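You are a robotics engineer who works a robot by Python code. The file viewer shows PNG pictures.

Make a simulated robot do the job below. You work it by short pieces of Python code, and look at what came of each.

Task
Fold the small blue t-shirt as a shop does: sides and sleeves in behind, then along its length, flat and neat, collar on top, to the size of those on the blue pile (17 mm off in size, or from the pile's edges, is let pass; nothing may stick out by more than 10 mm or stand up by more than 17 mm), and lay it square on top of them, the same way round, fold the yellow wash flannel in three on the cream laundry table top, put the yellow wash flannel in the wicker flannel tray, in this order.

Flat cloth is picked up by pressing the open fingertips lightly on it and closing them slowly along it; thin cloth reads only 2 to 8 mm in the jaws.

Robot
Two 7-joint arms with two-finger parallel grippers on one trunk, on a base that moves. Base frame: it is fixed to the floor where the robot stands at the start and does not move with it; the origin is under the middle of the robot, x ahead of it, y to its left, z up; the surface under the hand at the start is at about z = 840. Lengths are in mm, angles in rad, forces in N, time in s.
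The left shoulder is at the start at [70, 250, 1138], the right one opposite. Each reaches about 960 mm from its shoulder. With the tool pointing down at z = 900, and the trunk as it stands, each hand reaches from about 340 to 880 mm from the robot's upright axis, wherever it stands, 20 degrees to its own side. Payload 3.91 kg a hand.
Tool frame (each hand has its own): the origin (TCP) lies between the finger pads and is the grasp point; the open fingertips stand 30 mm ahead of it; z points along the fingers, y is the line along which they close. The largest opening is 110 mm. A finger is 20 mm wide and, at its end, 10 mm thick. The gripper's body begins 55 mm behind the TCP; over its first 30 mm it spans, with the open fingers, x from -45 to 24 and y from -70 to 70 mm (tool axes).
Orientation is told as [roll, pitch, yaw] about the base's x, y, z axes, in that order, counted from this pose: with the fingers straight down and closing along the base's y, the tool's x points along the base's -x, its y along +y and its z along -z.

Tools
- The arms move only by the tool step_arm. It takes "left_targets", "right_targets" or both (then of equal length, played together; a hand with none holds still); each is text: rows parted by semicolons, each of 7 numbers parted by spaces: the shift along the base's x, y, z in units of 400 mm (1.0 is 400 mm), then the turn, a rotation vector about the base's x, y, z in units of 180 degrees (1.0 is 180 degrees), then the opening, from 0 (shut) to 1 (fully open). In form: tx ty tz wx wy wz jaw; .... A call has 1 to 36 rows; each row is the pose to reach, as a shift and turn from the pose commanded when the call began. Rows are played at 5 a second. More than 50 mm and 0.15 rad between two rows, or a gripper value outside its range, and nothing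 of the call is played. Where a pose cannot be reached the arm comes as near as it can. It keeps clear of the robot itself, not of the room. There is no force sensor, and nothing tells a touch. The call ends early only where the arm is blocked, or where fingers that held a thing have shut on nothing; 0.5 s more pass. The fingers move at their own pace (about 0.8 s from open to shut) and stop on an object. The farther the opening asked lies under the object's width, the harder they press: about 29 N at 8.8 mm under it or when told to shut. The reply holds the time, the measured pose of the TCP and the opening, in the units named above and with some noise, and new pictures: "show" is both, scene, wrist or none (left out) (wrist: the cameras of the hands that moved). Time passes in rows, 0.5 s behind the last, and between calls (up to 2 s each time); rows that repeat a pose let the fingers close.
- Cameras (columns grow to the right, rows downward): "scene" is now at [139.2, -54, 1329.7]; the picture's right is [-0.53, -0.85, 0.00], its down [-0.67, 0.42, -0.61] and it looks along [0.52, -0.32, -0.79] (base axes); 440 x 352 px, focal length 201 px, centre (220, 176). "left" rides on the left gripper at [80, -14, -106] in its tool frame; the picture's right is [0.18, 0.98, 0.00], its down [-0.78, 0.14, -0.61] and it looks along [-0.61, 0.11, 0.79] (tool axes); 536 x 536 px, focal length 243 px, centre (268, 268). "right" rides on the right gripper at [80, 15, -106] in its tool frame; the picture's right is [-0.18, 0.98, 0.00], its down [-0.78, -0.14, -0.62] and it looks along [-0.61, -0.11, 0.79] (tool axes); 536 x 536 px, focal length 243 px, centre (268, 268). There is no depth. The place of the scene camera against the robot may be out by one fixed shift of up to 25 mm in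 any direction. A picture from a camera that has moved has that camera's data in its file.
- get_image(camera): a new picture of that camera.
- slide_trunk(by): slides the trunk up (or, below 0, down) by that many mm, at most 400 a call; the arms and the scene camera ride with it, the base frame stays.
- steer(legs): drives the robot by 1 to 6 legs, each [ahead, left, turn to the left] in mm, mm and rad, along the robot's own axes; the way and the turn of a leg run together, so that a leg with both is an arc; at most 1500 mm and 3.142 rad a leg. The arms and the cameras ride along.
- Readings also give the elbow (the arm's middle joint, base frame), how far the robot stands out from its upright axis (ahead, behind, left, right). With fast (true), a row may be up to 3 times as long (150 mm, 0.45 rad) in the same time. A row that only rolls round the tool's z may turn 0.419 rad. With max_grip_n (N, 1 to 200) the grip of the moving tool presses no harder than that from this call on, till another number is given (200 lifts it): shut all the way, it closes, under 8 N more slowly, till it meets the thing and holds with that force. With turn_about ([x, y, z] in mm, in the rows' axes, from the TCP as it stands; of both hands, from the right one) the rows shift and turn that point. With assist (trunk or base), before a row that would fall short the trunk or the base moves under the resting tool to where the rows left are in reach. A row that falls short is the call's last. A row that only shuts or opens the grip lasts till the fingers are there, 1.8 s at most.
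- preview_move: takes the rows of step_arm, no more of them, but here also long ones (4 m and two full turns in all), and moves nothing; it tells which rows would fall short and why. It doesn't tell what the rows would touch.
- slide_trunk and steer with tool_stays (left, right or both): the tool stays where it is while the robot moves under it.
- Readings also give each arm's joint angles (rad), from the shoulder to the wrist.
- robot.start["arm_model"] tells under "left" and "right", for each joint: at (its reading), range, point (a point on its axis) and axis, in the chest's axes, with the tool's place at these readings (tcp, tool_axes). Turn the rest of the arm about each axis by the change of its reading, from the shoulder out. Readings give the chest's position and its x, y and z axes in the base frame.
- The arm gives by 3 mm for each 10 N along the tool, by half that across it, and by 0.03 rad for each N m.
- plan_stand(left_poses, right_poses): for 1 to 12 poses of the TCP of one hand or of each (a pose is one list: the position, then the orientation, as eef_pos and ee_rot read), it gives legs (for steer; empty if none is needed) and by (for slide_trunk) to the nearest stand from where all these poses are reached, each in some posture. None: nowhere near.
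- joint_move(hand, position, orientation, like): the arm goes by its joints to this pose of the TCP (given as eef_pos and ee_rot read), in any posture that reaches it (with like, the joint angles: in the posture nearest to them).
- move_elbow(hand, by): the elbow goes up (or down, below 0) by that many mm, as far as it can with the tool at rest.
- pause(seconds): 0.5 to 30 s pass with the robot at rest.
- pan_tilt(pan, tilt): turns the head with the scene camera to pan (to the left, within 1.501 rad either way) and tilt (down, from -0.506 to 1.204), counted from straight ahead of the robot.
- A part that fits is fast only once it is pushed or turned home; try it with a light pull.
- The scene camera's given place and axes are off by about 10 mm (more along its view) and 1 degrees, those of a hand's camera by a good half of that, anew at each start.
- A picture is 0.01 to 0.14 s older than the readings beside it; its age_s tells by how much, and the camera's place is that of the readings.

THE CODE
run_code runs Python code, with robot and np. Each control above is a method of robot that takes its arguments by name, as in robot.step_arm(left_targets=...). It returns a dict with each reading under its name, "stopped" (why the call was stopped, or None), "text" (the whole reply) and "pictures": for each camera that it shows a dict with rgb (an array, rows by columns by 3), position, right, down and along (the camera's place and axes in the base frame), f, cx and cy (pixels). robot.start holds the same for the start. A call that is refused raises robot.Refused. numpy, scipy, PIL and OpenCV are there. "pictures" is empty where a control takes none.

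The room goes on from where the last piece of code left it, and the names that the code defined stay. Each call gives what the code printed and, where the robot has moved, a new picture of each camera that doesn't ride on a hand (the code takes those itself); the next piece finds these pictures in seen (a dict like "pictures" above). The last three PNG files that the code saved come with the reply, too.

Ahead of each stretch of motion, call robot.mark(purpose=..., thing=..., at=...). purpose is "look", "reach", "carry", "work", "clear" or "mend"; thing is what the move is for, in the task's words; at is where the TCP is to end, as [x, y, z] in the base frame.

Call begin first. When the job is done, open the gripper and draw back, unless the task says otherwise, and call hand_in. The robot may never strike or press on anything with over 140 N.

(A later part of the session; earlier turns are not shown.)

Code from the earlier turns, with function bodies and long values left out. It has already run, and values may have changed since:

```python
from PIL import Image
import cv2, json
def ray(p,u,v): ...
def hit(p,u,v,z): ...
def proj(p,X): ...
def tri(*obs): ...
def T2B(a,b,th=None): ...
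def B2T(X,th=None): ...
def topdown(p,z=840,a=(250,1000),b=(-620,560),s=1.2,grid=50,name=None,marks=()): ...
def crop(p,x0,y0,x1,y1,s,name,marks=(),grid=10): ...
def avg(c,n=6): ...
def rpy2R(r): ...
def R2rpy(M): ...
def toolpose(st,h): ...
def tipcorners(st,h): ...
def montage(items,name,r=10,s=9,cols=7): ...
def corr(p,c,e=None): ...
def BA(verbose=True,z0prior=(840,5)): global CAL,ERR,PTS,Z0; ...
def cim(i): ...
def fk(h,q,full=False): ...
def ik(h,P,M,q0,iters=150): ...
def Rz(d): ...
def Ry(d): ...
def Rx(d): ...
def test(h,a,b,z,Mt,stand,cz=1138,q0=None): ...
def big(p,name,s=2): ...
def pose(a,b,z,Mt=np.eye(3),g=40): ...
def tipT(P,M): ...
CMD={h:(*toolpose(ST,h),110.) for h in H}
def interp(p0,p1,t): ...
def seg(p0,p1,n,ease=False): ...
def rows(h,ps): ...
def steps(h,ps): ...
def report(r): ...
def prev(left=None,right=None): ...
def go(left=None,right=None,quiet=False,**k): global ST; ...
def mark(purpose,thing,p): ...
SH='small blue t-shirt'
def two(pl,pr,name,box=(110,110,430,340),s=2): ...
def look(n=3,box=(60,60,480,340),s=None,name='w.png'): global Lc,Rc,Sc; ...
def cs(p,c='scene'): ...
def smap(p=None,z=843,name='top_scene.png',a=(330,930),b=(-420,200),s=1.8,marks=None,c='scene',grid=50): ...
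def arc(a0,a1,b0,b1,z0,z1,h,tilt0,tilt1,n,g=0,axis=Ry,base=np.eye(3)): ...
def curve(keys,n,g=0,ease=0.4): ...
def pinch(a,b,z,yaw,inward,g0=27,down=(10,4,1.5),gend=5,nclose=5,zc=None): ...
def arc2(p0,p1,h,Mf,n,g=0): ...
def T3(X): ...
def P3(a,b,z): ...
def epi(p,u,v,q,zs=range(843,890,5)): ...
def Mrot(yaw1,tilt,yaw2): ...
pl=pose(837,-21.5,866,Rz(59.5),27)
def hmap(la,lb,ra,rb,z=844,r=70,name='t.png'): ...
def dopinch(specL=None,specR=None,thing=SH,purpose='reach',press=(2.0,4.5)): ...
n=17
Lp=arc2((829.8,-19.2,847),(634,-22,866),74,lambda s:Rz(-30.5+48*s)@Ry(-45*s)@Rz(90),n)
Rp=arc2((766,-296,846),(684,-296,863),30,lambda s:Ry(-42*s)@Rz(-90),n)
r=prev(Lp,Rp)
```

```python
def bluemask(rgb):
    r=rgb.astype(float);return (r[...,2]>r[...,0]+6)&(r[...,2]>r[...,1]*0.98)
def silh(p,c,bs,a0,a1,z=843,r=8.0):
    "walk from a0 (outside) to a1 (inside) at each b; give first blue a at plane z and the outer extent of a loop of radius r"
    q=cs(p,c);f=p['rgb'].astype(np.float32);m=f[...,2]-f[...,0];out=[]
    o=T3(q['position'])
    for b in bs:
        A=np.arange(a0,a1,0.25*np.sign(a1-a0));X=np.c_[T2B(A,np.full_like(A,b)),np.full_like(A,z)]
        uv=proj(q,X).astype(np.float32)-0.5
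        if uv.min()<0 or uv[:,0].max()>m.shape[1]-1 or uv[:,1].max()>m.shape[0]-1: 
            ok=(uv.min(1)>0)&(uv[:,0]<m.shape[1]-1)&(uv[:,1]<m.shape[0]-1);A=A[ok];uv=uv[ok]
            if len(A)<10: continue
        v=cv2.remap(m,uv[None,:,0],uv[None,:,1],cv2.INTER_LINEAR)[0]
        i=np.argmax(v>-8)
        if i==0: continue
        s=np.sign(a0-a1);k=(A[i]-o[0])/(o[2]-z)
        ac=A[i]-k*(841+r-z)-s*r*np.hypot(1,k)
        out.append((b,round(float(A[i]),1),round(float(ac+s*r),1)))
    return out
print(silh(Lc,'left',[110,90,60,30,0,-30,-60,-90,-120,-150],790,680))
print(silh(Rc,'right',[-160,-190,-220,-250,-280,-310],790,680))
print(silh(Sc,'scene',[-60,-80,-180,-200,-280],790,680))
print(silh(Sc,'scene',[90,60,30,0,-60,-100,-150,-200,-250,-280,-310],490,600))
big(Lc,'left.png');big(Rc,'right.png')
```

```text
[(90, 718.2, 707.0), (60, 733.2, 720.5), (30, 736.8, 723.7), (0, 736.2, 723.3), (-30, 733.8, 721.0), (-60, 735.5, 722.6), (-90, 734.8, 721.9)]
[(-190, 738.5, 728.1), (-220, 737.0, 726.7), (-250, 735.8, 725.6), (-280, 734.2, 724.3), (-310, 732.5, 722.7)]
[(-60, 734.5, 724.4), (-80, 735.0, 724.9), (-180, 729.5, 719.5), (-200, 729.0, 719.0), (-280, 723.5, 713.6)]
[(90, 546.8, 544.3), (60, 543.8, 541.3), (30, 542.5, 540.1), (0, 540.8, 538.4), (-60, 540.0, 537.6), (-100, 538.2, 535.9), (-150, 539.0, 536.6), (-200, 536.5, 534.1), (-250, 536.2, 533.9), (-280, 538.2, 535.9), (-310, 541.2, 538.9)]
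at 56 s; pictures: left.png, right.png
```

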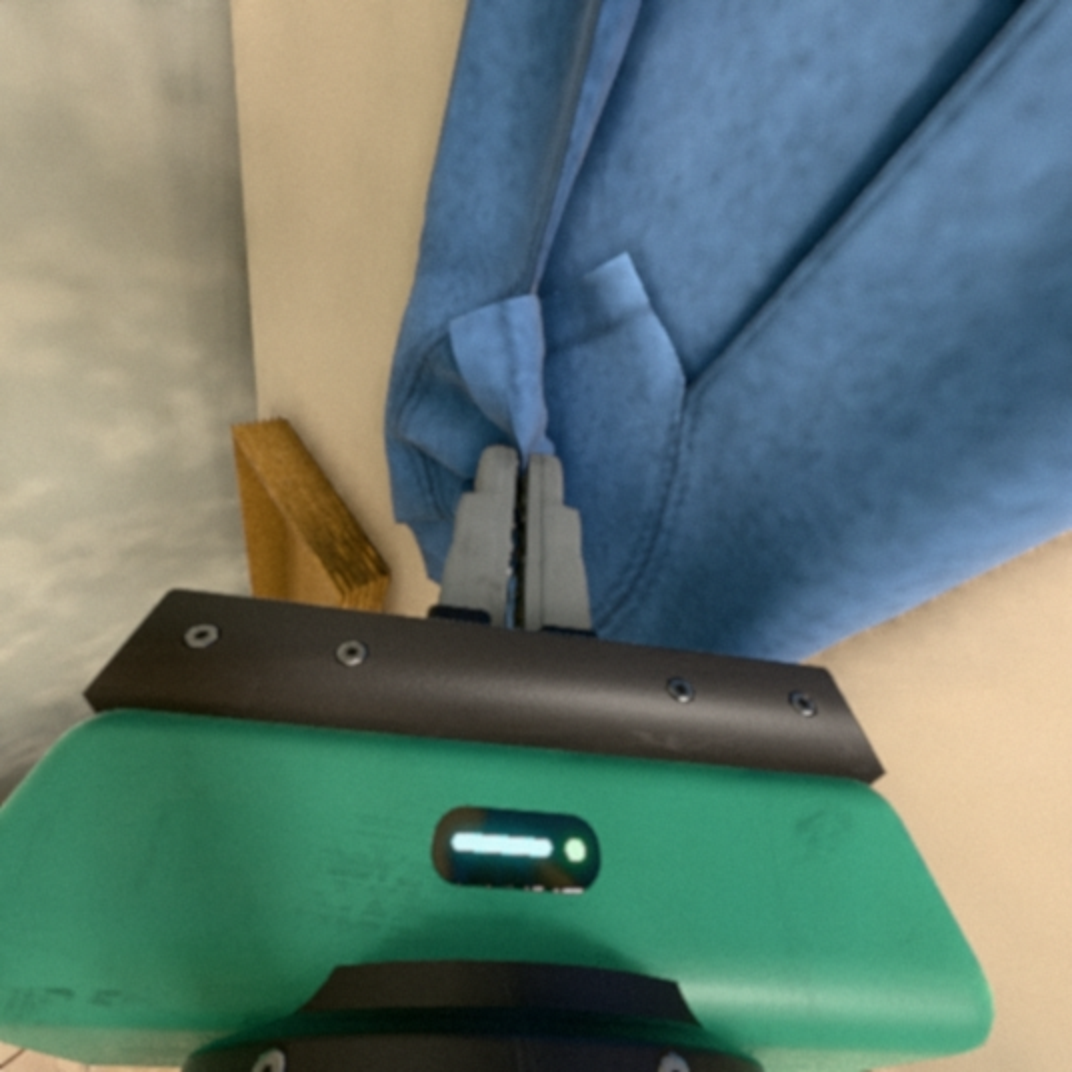

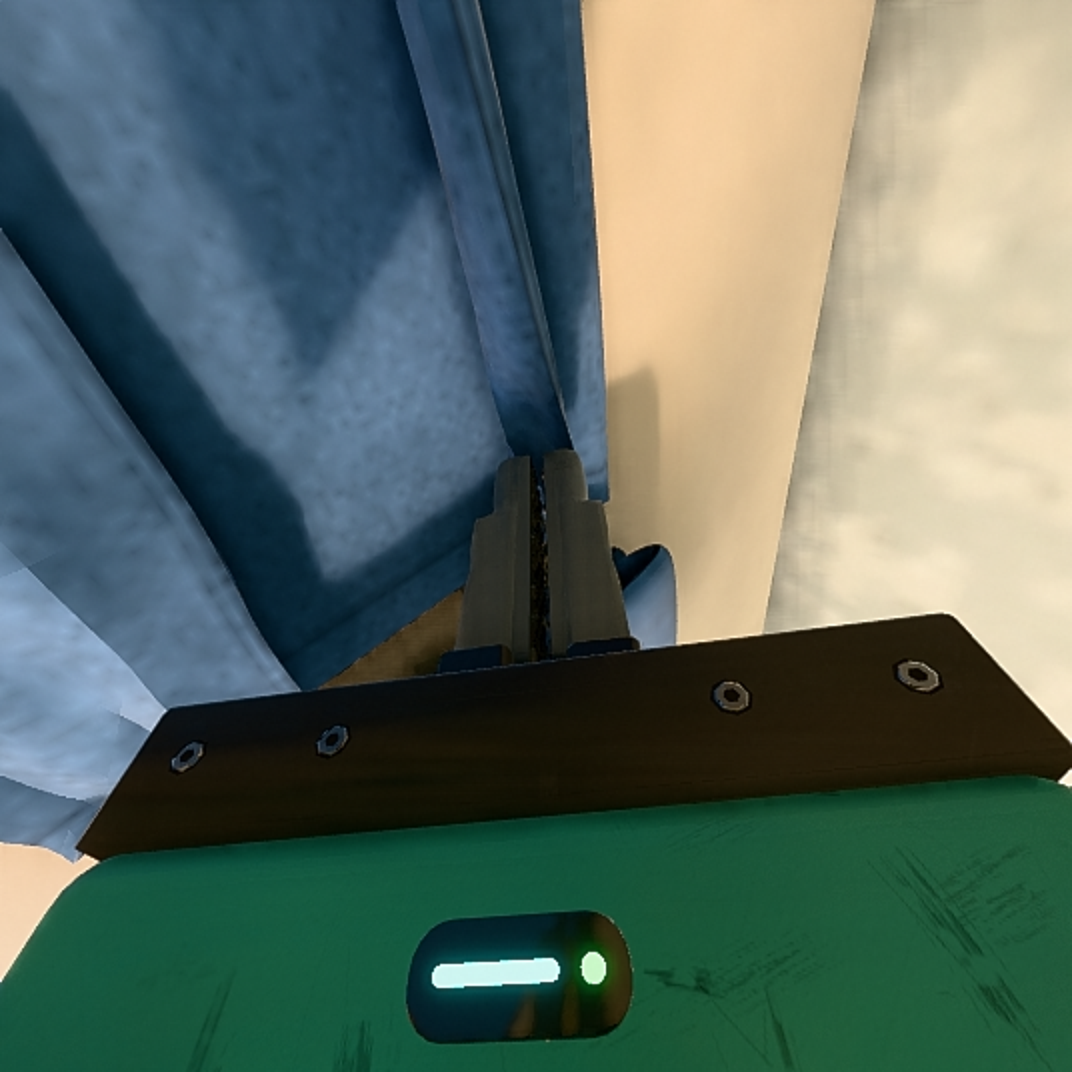

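```python
ML=Rz(17.5)@Ry(-45)@Rz(90);MR=Ry(-42)@Rz(-90)
Lp=seg(CMD['left'],pose(616,-22,862,ML,0),3)
Rp=seg(CMD['right'],pose(663,-296,859,MR,0),3)
mark('work',SH,Lp[-1])
go(Lp,Rp)
look(box=(60,0,480,360));smap()
print(silh(Lc,'left',[110,90,60,30,0,-30,-60,-90,-120,-150],790,680))
print(silh(Rc,'right',[-160,-190,-220,-250,-280,-310],790,680))
print(silh(Sc,'scene',[-40,-60,-80,-180,-200,-280],790,680))
print(silh(Sc,'scene',[90,60,30,0,-60,-100,-150,-200,-250,-280,-310],490,600))
```

```text
left tip [615.  -22.1 862.7] cmd [616. -22. 862.] roterr [ 0.2  0.  -0.1] gap 2.5 q [ 1.82  0.29 -2.18  2.09 -2.31  1.45  0.72]
right tip [ 661.2 -295.7  860. ] cmd [ 663. -296.  859.] roterr [-0.   0.   0.1] gap 2.2 q [ 1.81  0.72 -2.2   2.13 -2.5   1.09  0.22]
t 56.7 stopped None chest [-0.0, -126.8, 1138.7]
[(110, 715.8, 702.4), (90, 729.2, 714.5), (60, 736.0, 720.6), (30, 735.0, 719.7), (0, 729.2, 714.5), (-30, 729.5, 714.7), (-60, 730.8, 715.9), (-90, 730.2, 715.4)]
[(-220, 732.0, 719.6), (-250, 727.2, 715.4), (-280, 724.2, 712.7), (-310, 722.5, 711.1)]
[(-40, 727.0, 717.1), (-60, 727.5, 717.5), (-80, 728.2, 718.3), (-180, 724.0, 714.1), (-200, 722.5, 712.7), (-280, 716.0, 706.3)]
[(90, 546.8, 544.3), (60, 543.8, 541.3), (30, 543.2, 540.8), (0, 546.5, 544.1), (-100, 538.2, 535.9), (-150, 538.8, 536.4), (-200, 536.2, 533.9), (-250, 536.0, 533.6), (-280, 537.5, 535.1), (-310, 541.0, 538.6)]
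at 57 s; pictures: scene, w.png, top_scene.png
```

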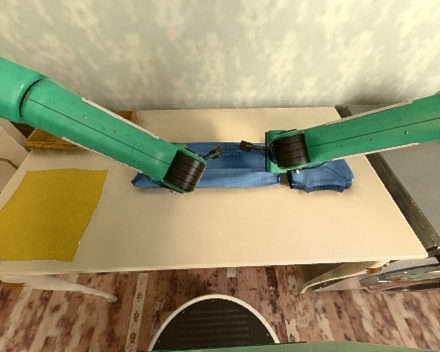

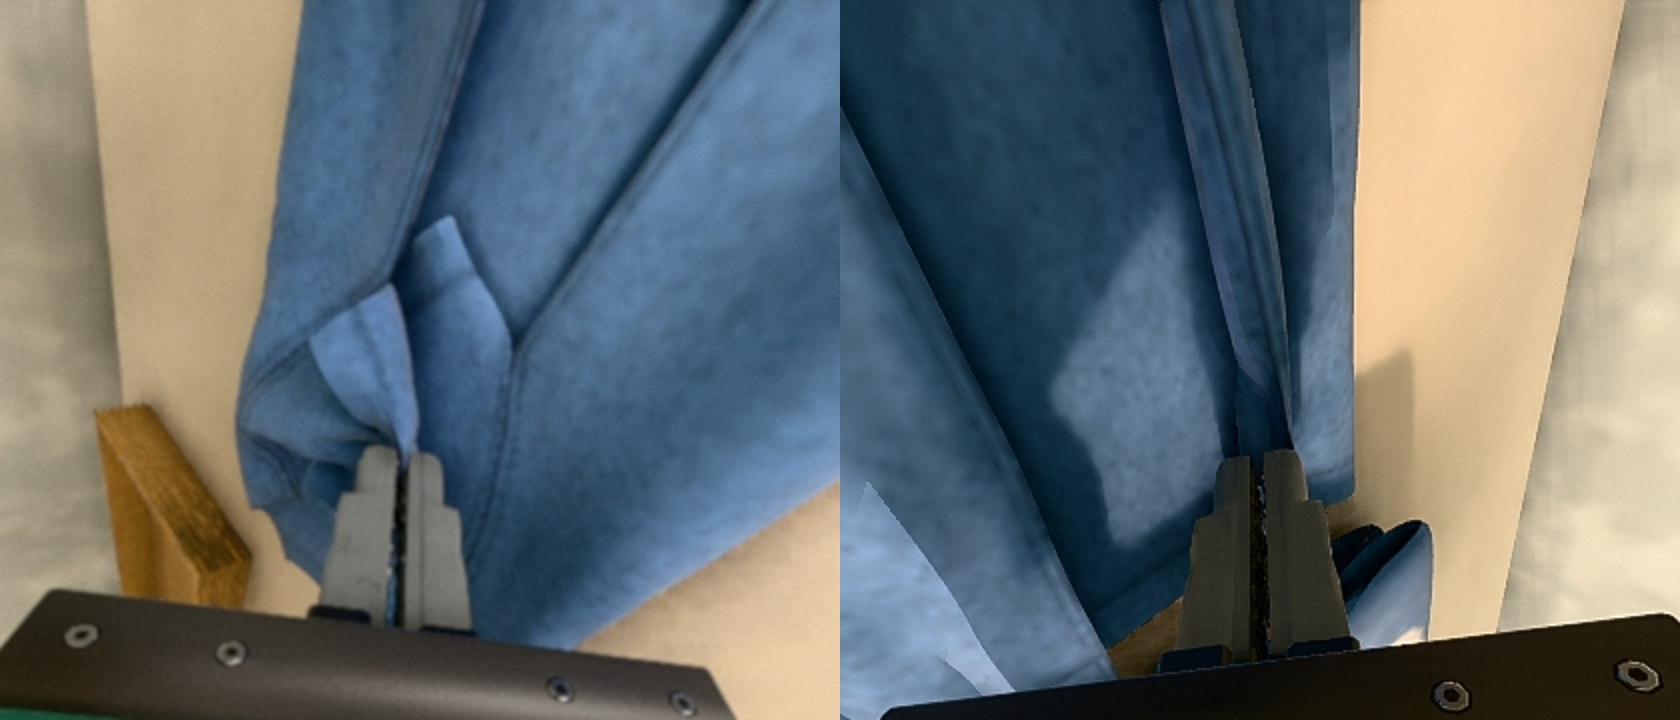

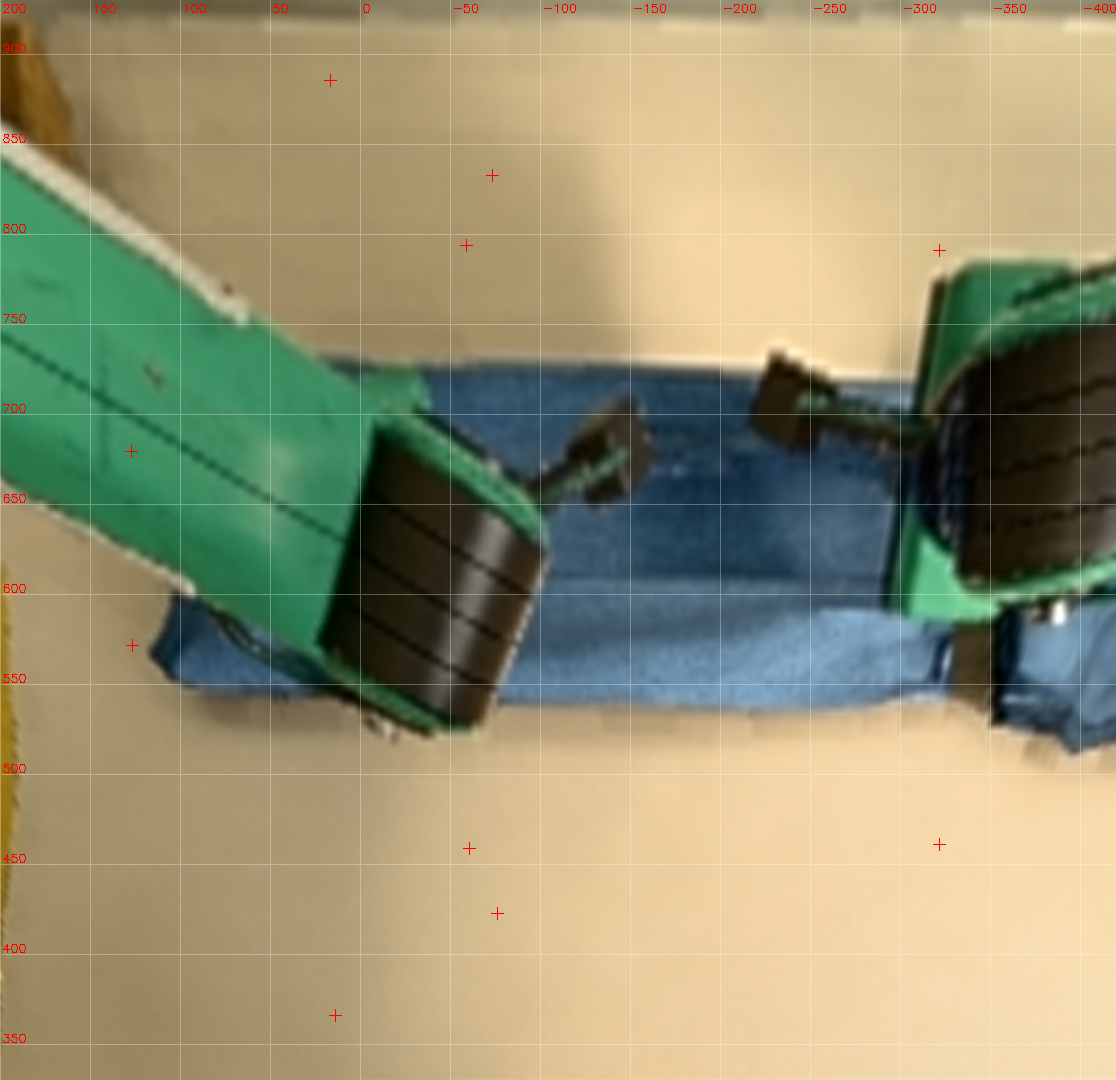

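```python
Lp=[pose(615,-22.5,862,ML,13),pose(606,-28,861,ML,14),pose(592,-36,862,ML,14),pose(575,-44,869,ML,14),pose(558,-46,888,Rz(17.5)@Ry(-38)@Rz(86),18),pose(548,-42,912,Rz(17.5)@Ry(-31)@Rz(82),24)]
Rp=[pose(661,-296,859,MR,13),pose(652,-296,858,MR,14),pose(638,-296,859,MR,14),pose(622,-296,868,MR,14),pose(606,-296,888,Ry(-35)@Rz(-90),18),pose(596,-296,912,Ry(-28)@Rz(-90),24)]
r=prev(Lp,Rp)
if 'every row' in r['text']:
    mark('clear',SH,Lp[-1])
    go(Lp,Rp)
    look(box=(0,0,536,360));smap(marks=[]);big(Lc,'left.png');big(Rc,'right.png')
```

```text
left 6 [27.472  0.141]
right 6 [26.811  0.122]
every row is in reach
left tip [546.7 -40.9 911.9] cmd [548. -42. 912.] roterr [-0.   0.2 -0.1] gap 23.7 q [ 1.92  0.34 -2.02  2.2  -1.96  1.41  0.49]
right tip [ 594.1 -294.8  913.2] cmd [ 596. -296.  912.] roterr [ 0.1 -0.  -0. ] gap 24.3 q [ 2.    0.77 -2.16  2.24 -2.03  1.13  0.04]
t 59.1 stopped None chest [-0.0, -126.8, 1137.2]
at 59 s; pictures: scene, top_scene.png, left.png, right.png
```

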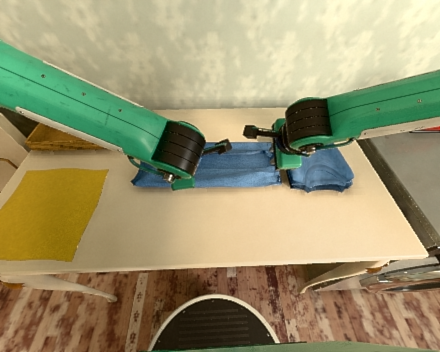

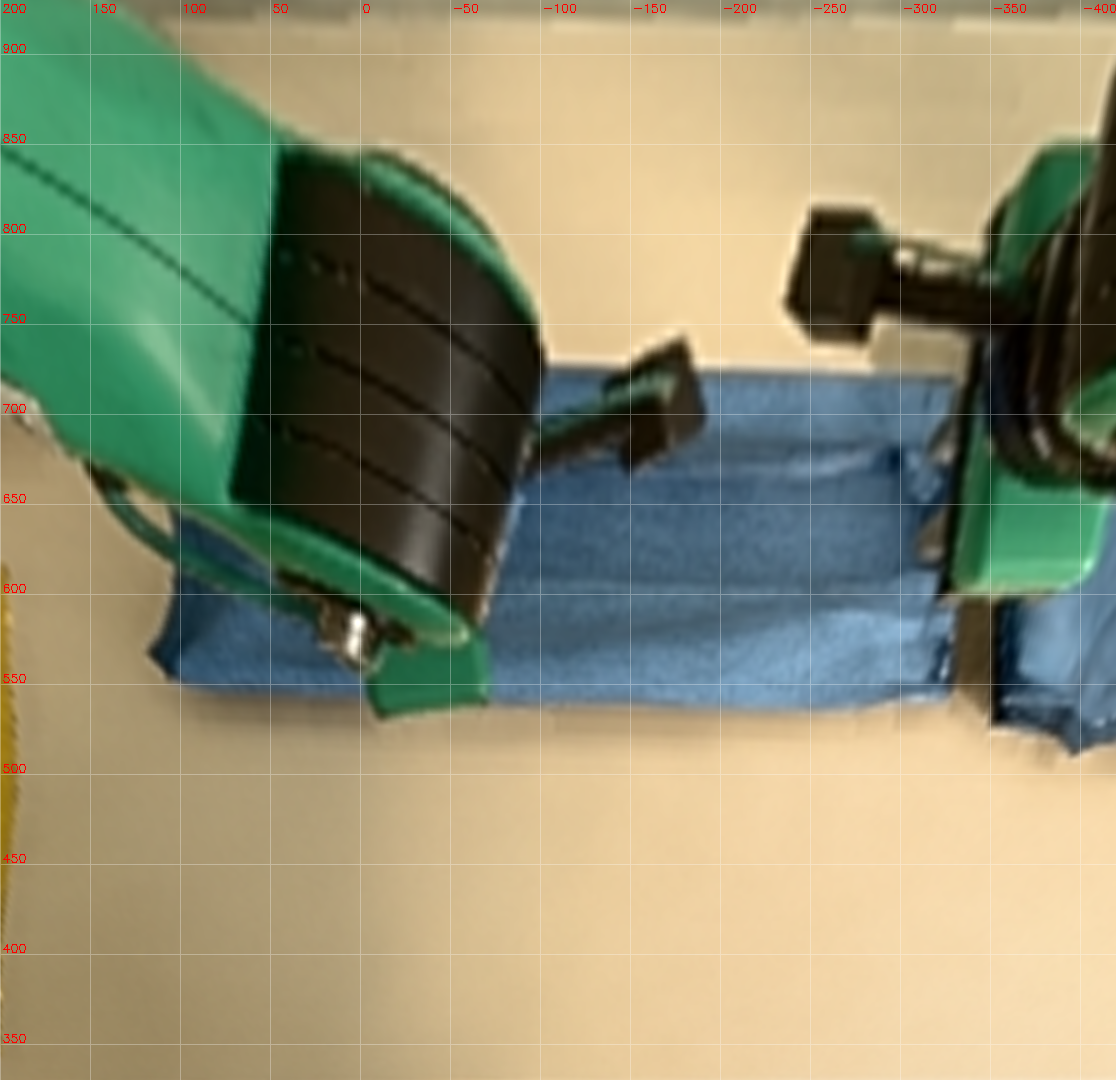

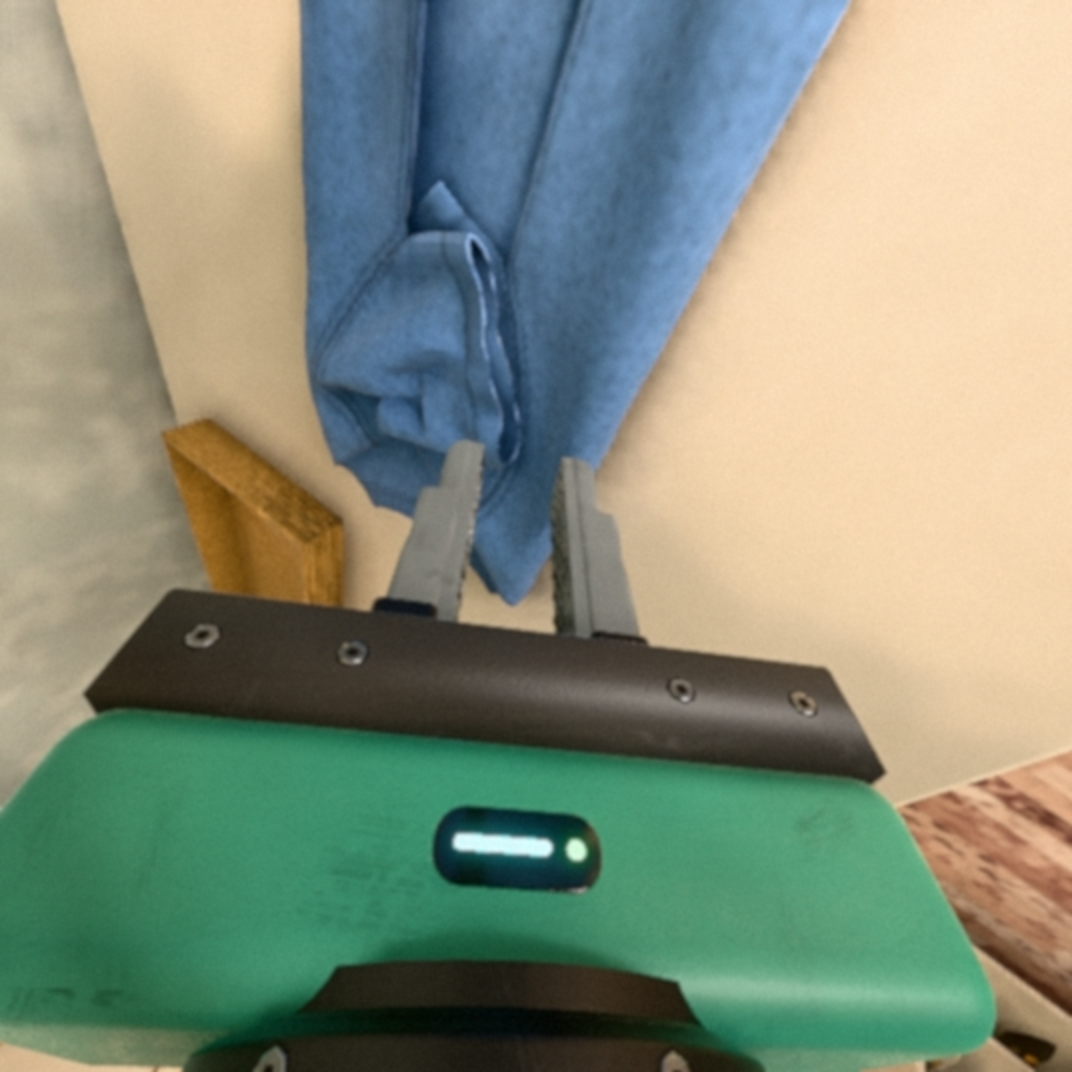

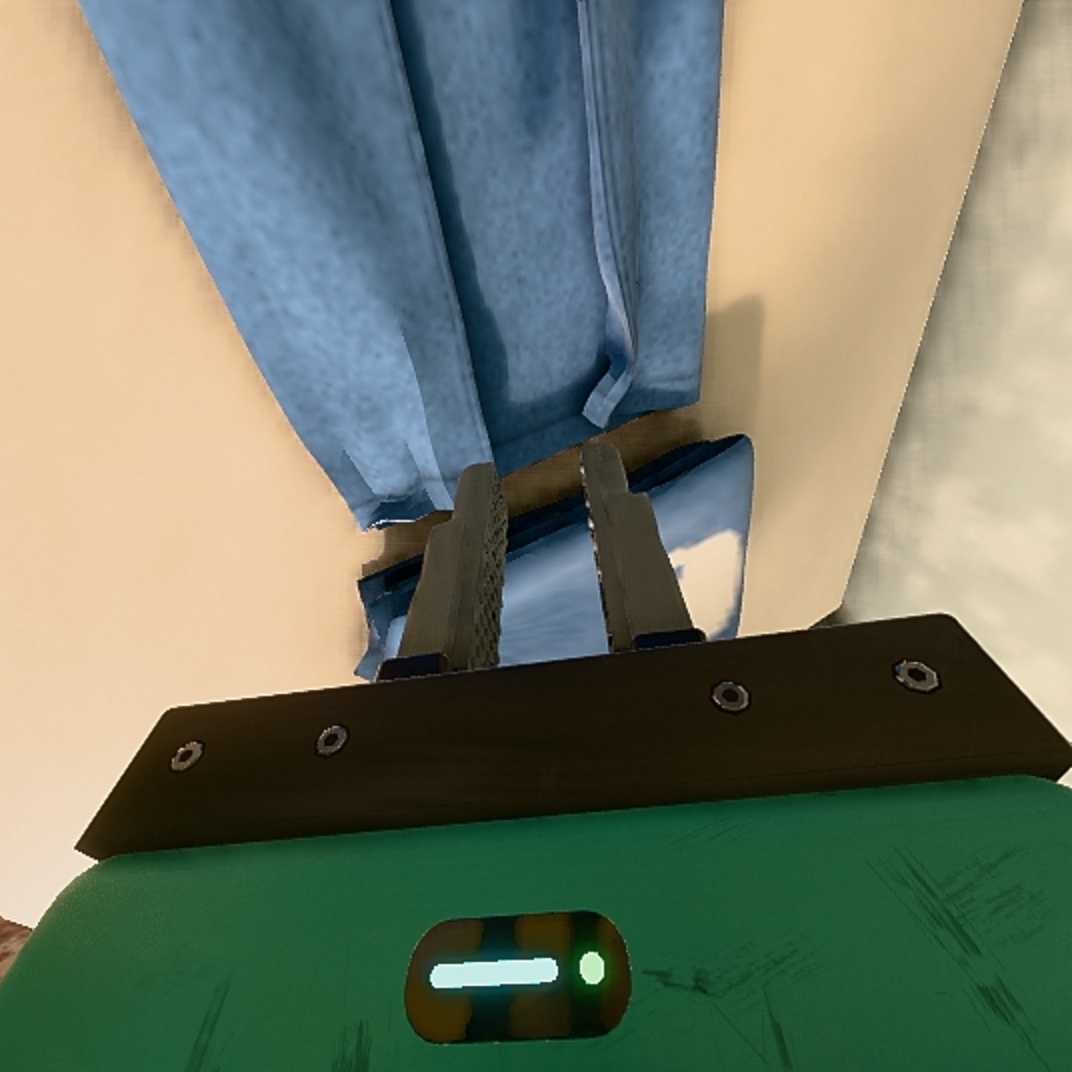

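```python
hmap(635,10,635,-250,z=853,r=110)
def enh(p,k=1.6,o=25): return np.clip((p['rgb'].astype(float)-o)*k,0,255).astype(np.uint8)
crop(enh(Lc),140,70,300,270,5,'c1.png');crop(enh(Rc,1.4),160,60,380,280,5,'c2.png');
```

```text
at 59 s; pictures: t.png, c1.png, c2.png
```

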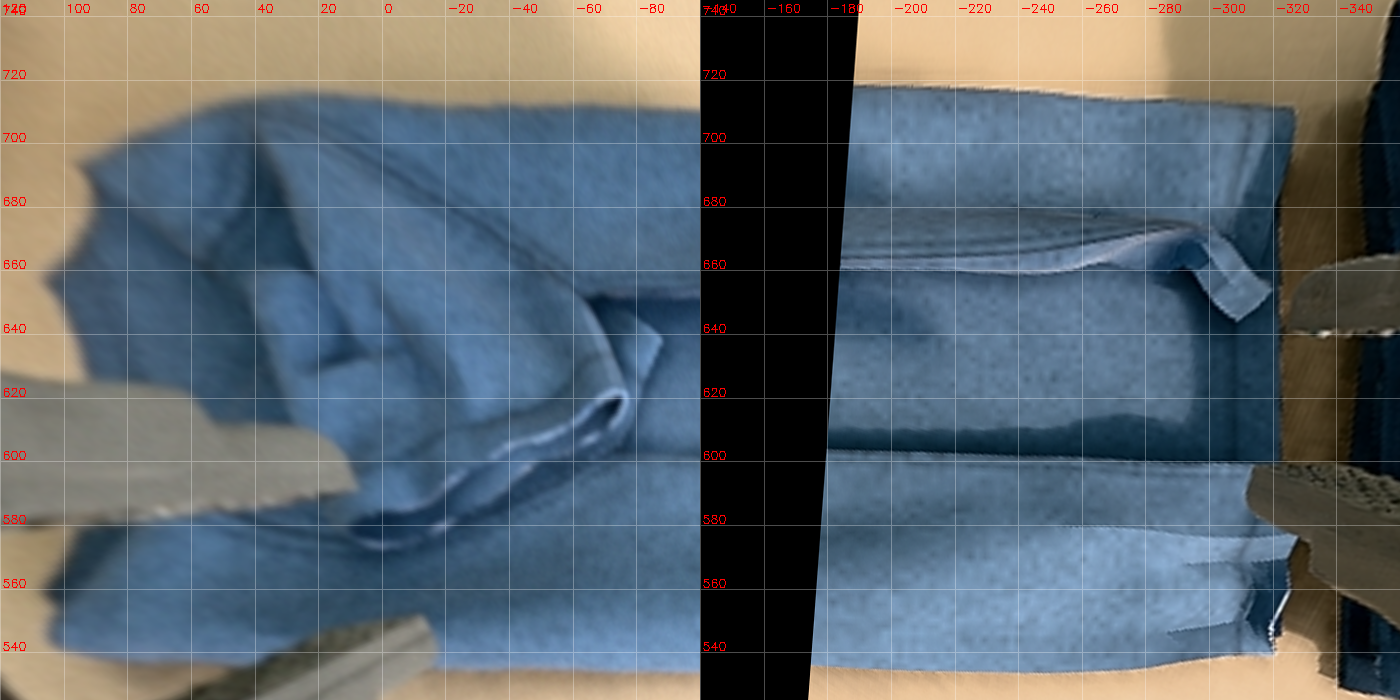

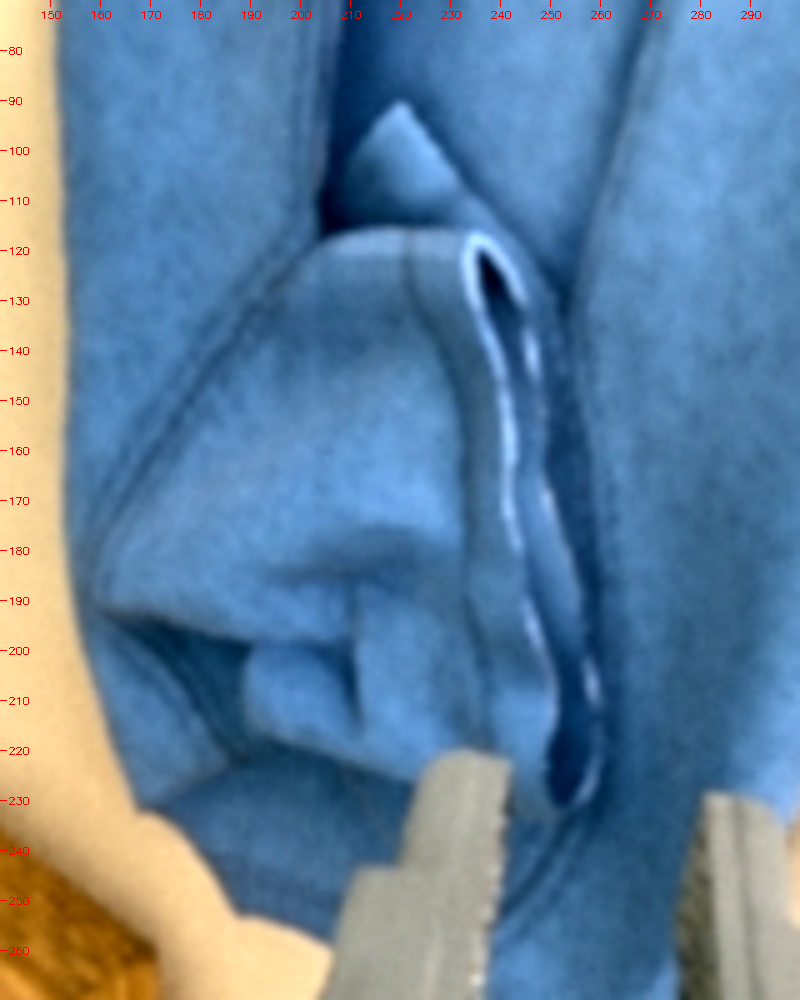

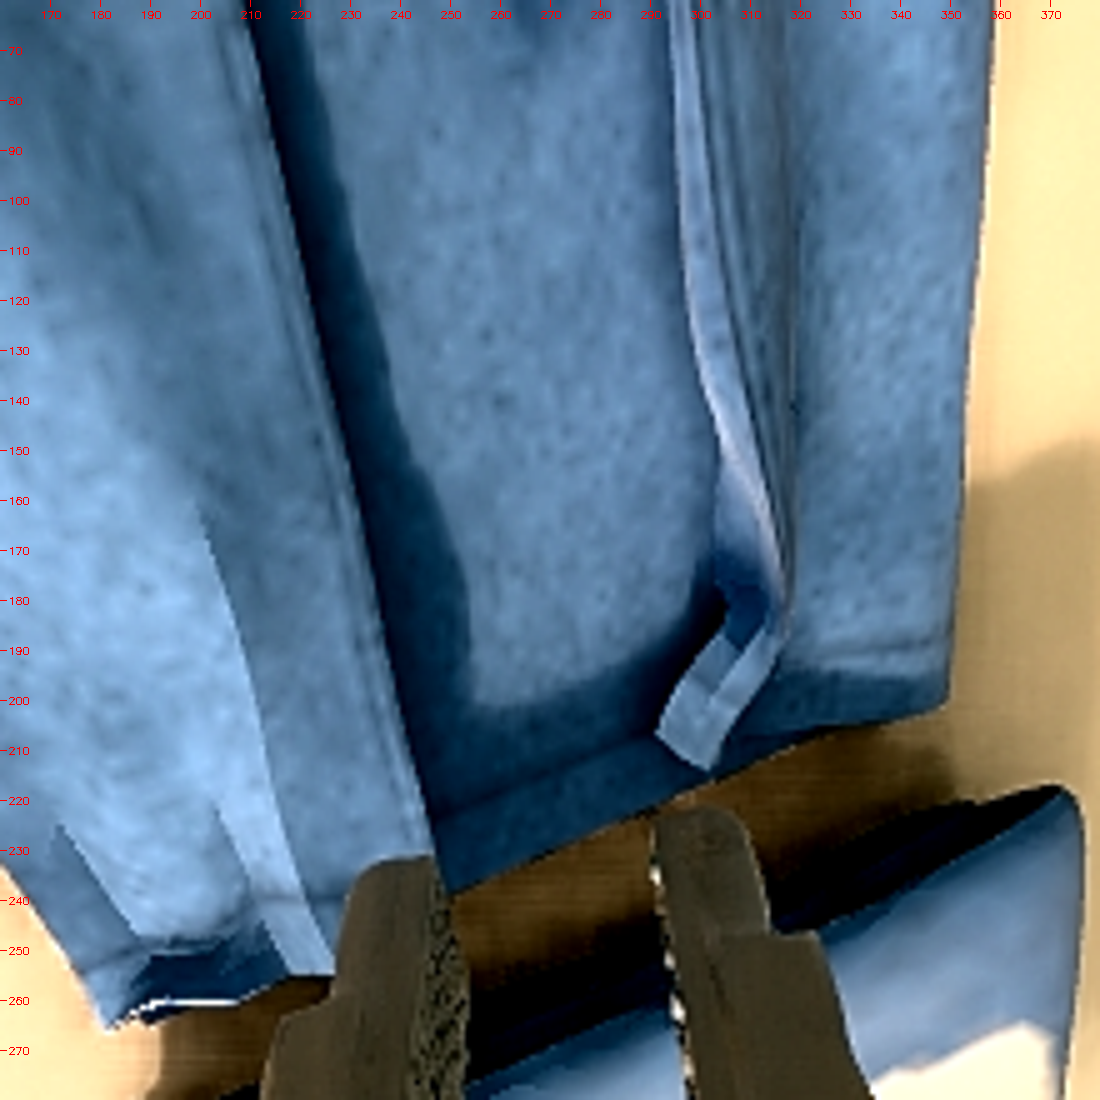

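```python
pa=pose(684,39,880,Rz(203),34)
n=15
Lp=[]
for i in range(1,n+1):
    s=i/n
    Lp.append(pose(548+(684-548)*s,-42+81*s,912-30*s**3,Rz(17.5)@Ry(-31*(1-s))@Rz(82+103.5*s),24+10*s))
Lp+=[pose(684,39,870,Rz(203),34)]
d=np.array([-0.915,-0.40])
for t,z in [(2,861),(10,856),(22,854),(36,853.5),(50,853),(64,853),(78,853),(92,853),(106,854),(120,855.5),(134,859),(144,872),(148,895)]:
    Lp.append(pose(684+d[0]*t,39+d[1]*t,z,Rz(203),34))
Rp=[]
for i in range(1,n+1):
    s=i/n
    Rp.append(pose(596+(694-596)*s,-296+19*s,912-30*s**3,Ry(-28*(1-s))@Rz(-90+90*s),24+21*s))
Rp+=[pose(694,-277,870,Rz(0),45)]
for a,z in [(693,861),(690,856),(684,853.5),(677,852),(669,851),(661,850.5),(653,850),(645,850),(637,850),(629,850.5),(622,854),(612,872),(598,895)]:
    Rp.append(pose(a,-277,z,Rz(0),45))
r=prev(Lp,Rp)
if 'every row' in r['text']:
    mark('work',SH,Lp[-1])
    go(Lp,Rp)
    look(box=(0,0,536,360));smap(marks=[]);big(Lc,'left.png');big(Rc,'right.png')
```

```text
left 29 [23.344  0.126]
right 29 [26.926  0.11 ]
every row is in reach
left tip [546.5 -20.7 895.5] cmd [548.6 -20.2 895. ] roterr [-0.1  0.2  0. ] gap 32.7 q [ 1.76  0.54 -1.85  1.98 -1.49  1.34  1.79]
right tip [ 596.1 -276.5  896.3] cmd [ 598. -277.  895.] roterr [-0.1  0.1 -0.2] gap 43.4 q [ 1.96  0.64 -2.12  1.91 -1.37  1.19 -1.98]
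t 66.0 stopped None chest [0.5, -126.6, 1137.5]
at 66 s; pictures: scene, top_scene.png, left.png, right.png
```

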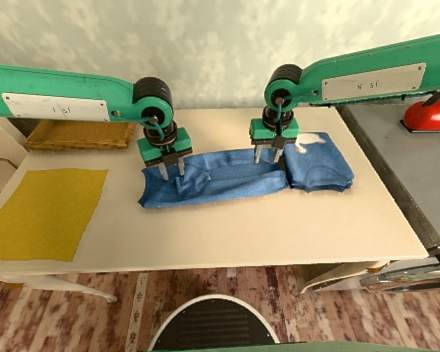

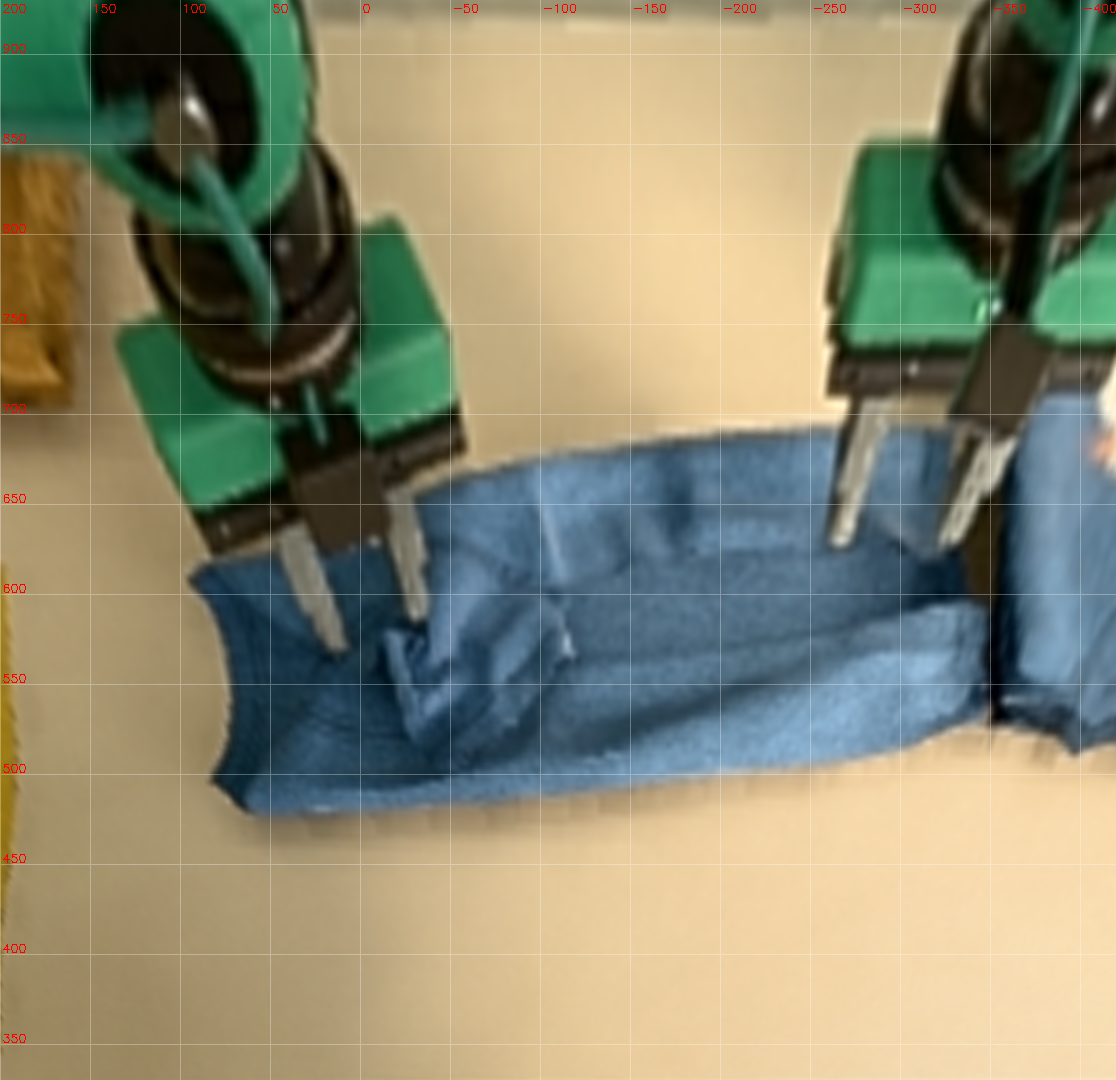

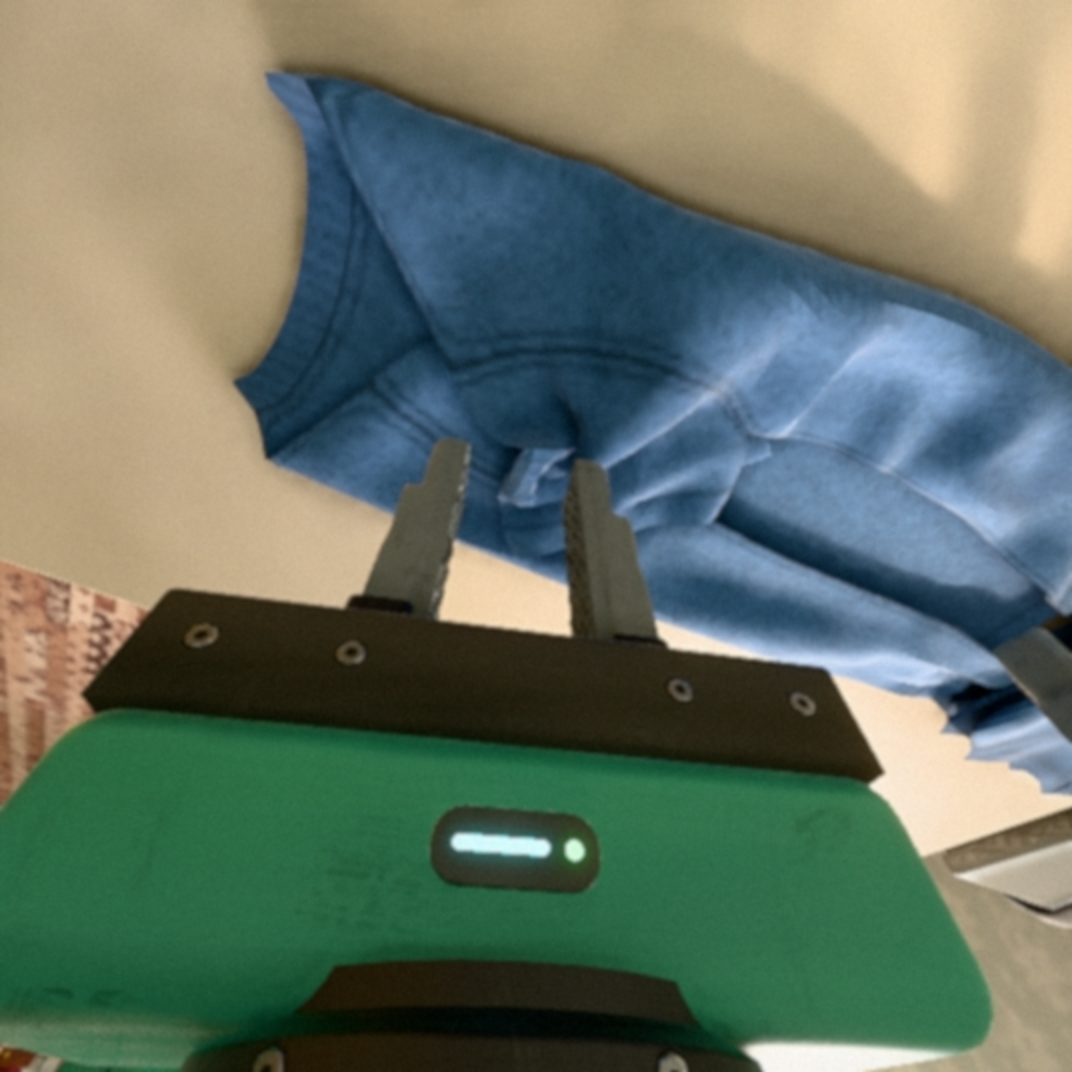

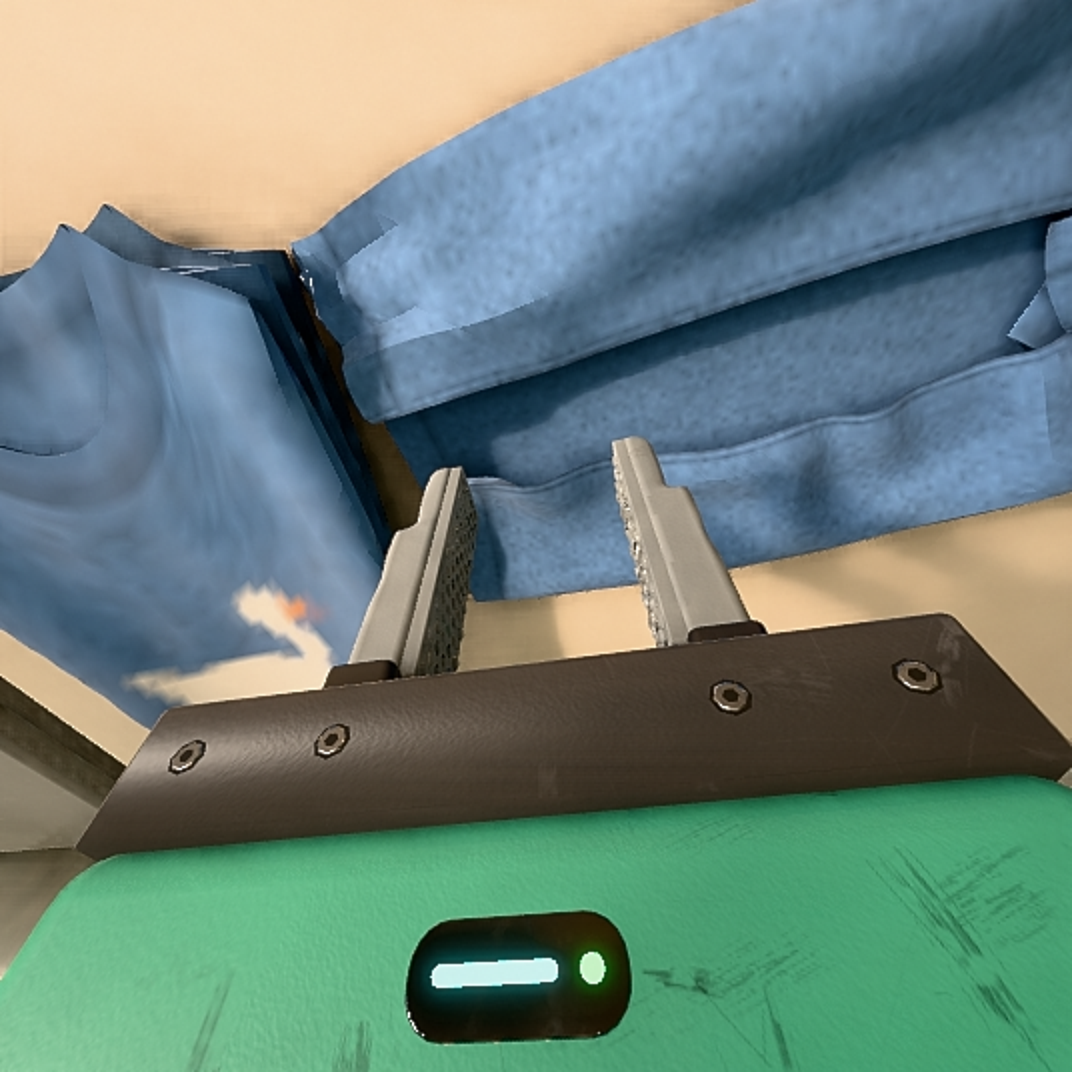

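```python
def allmaps(a=(440,760),b=(-380,140),z=851,s=2.4,name='t.png',cams=('left','right')):
    ims=[topdown(cs({'left':Lc,'right':Rc,'scene':Sc}[c],c),z=z,a=a,b=b,s=s,grid=20) for c in cams]
    Image.fromarray(np.vstack(ims)).save(name)
allmaps()
crop(enh(avg('scene',8),1.7,20),125,135,305,220,8,'c1.png')
crop(enh(Lc),180,150,420,300,6,'c2.png');
```

```text
at 66 s; pictures: t.png, c1.png, c2.png
```

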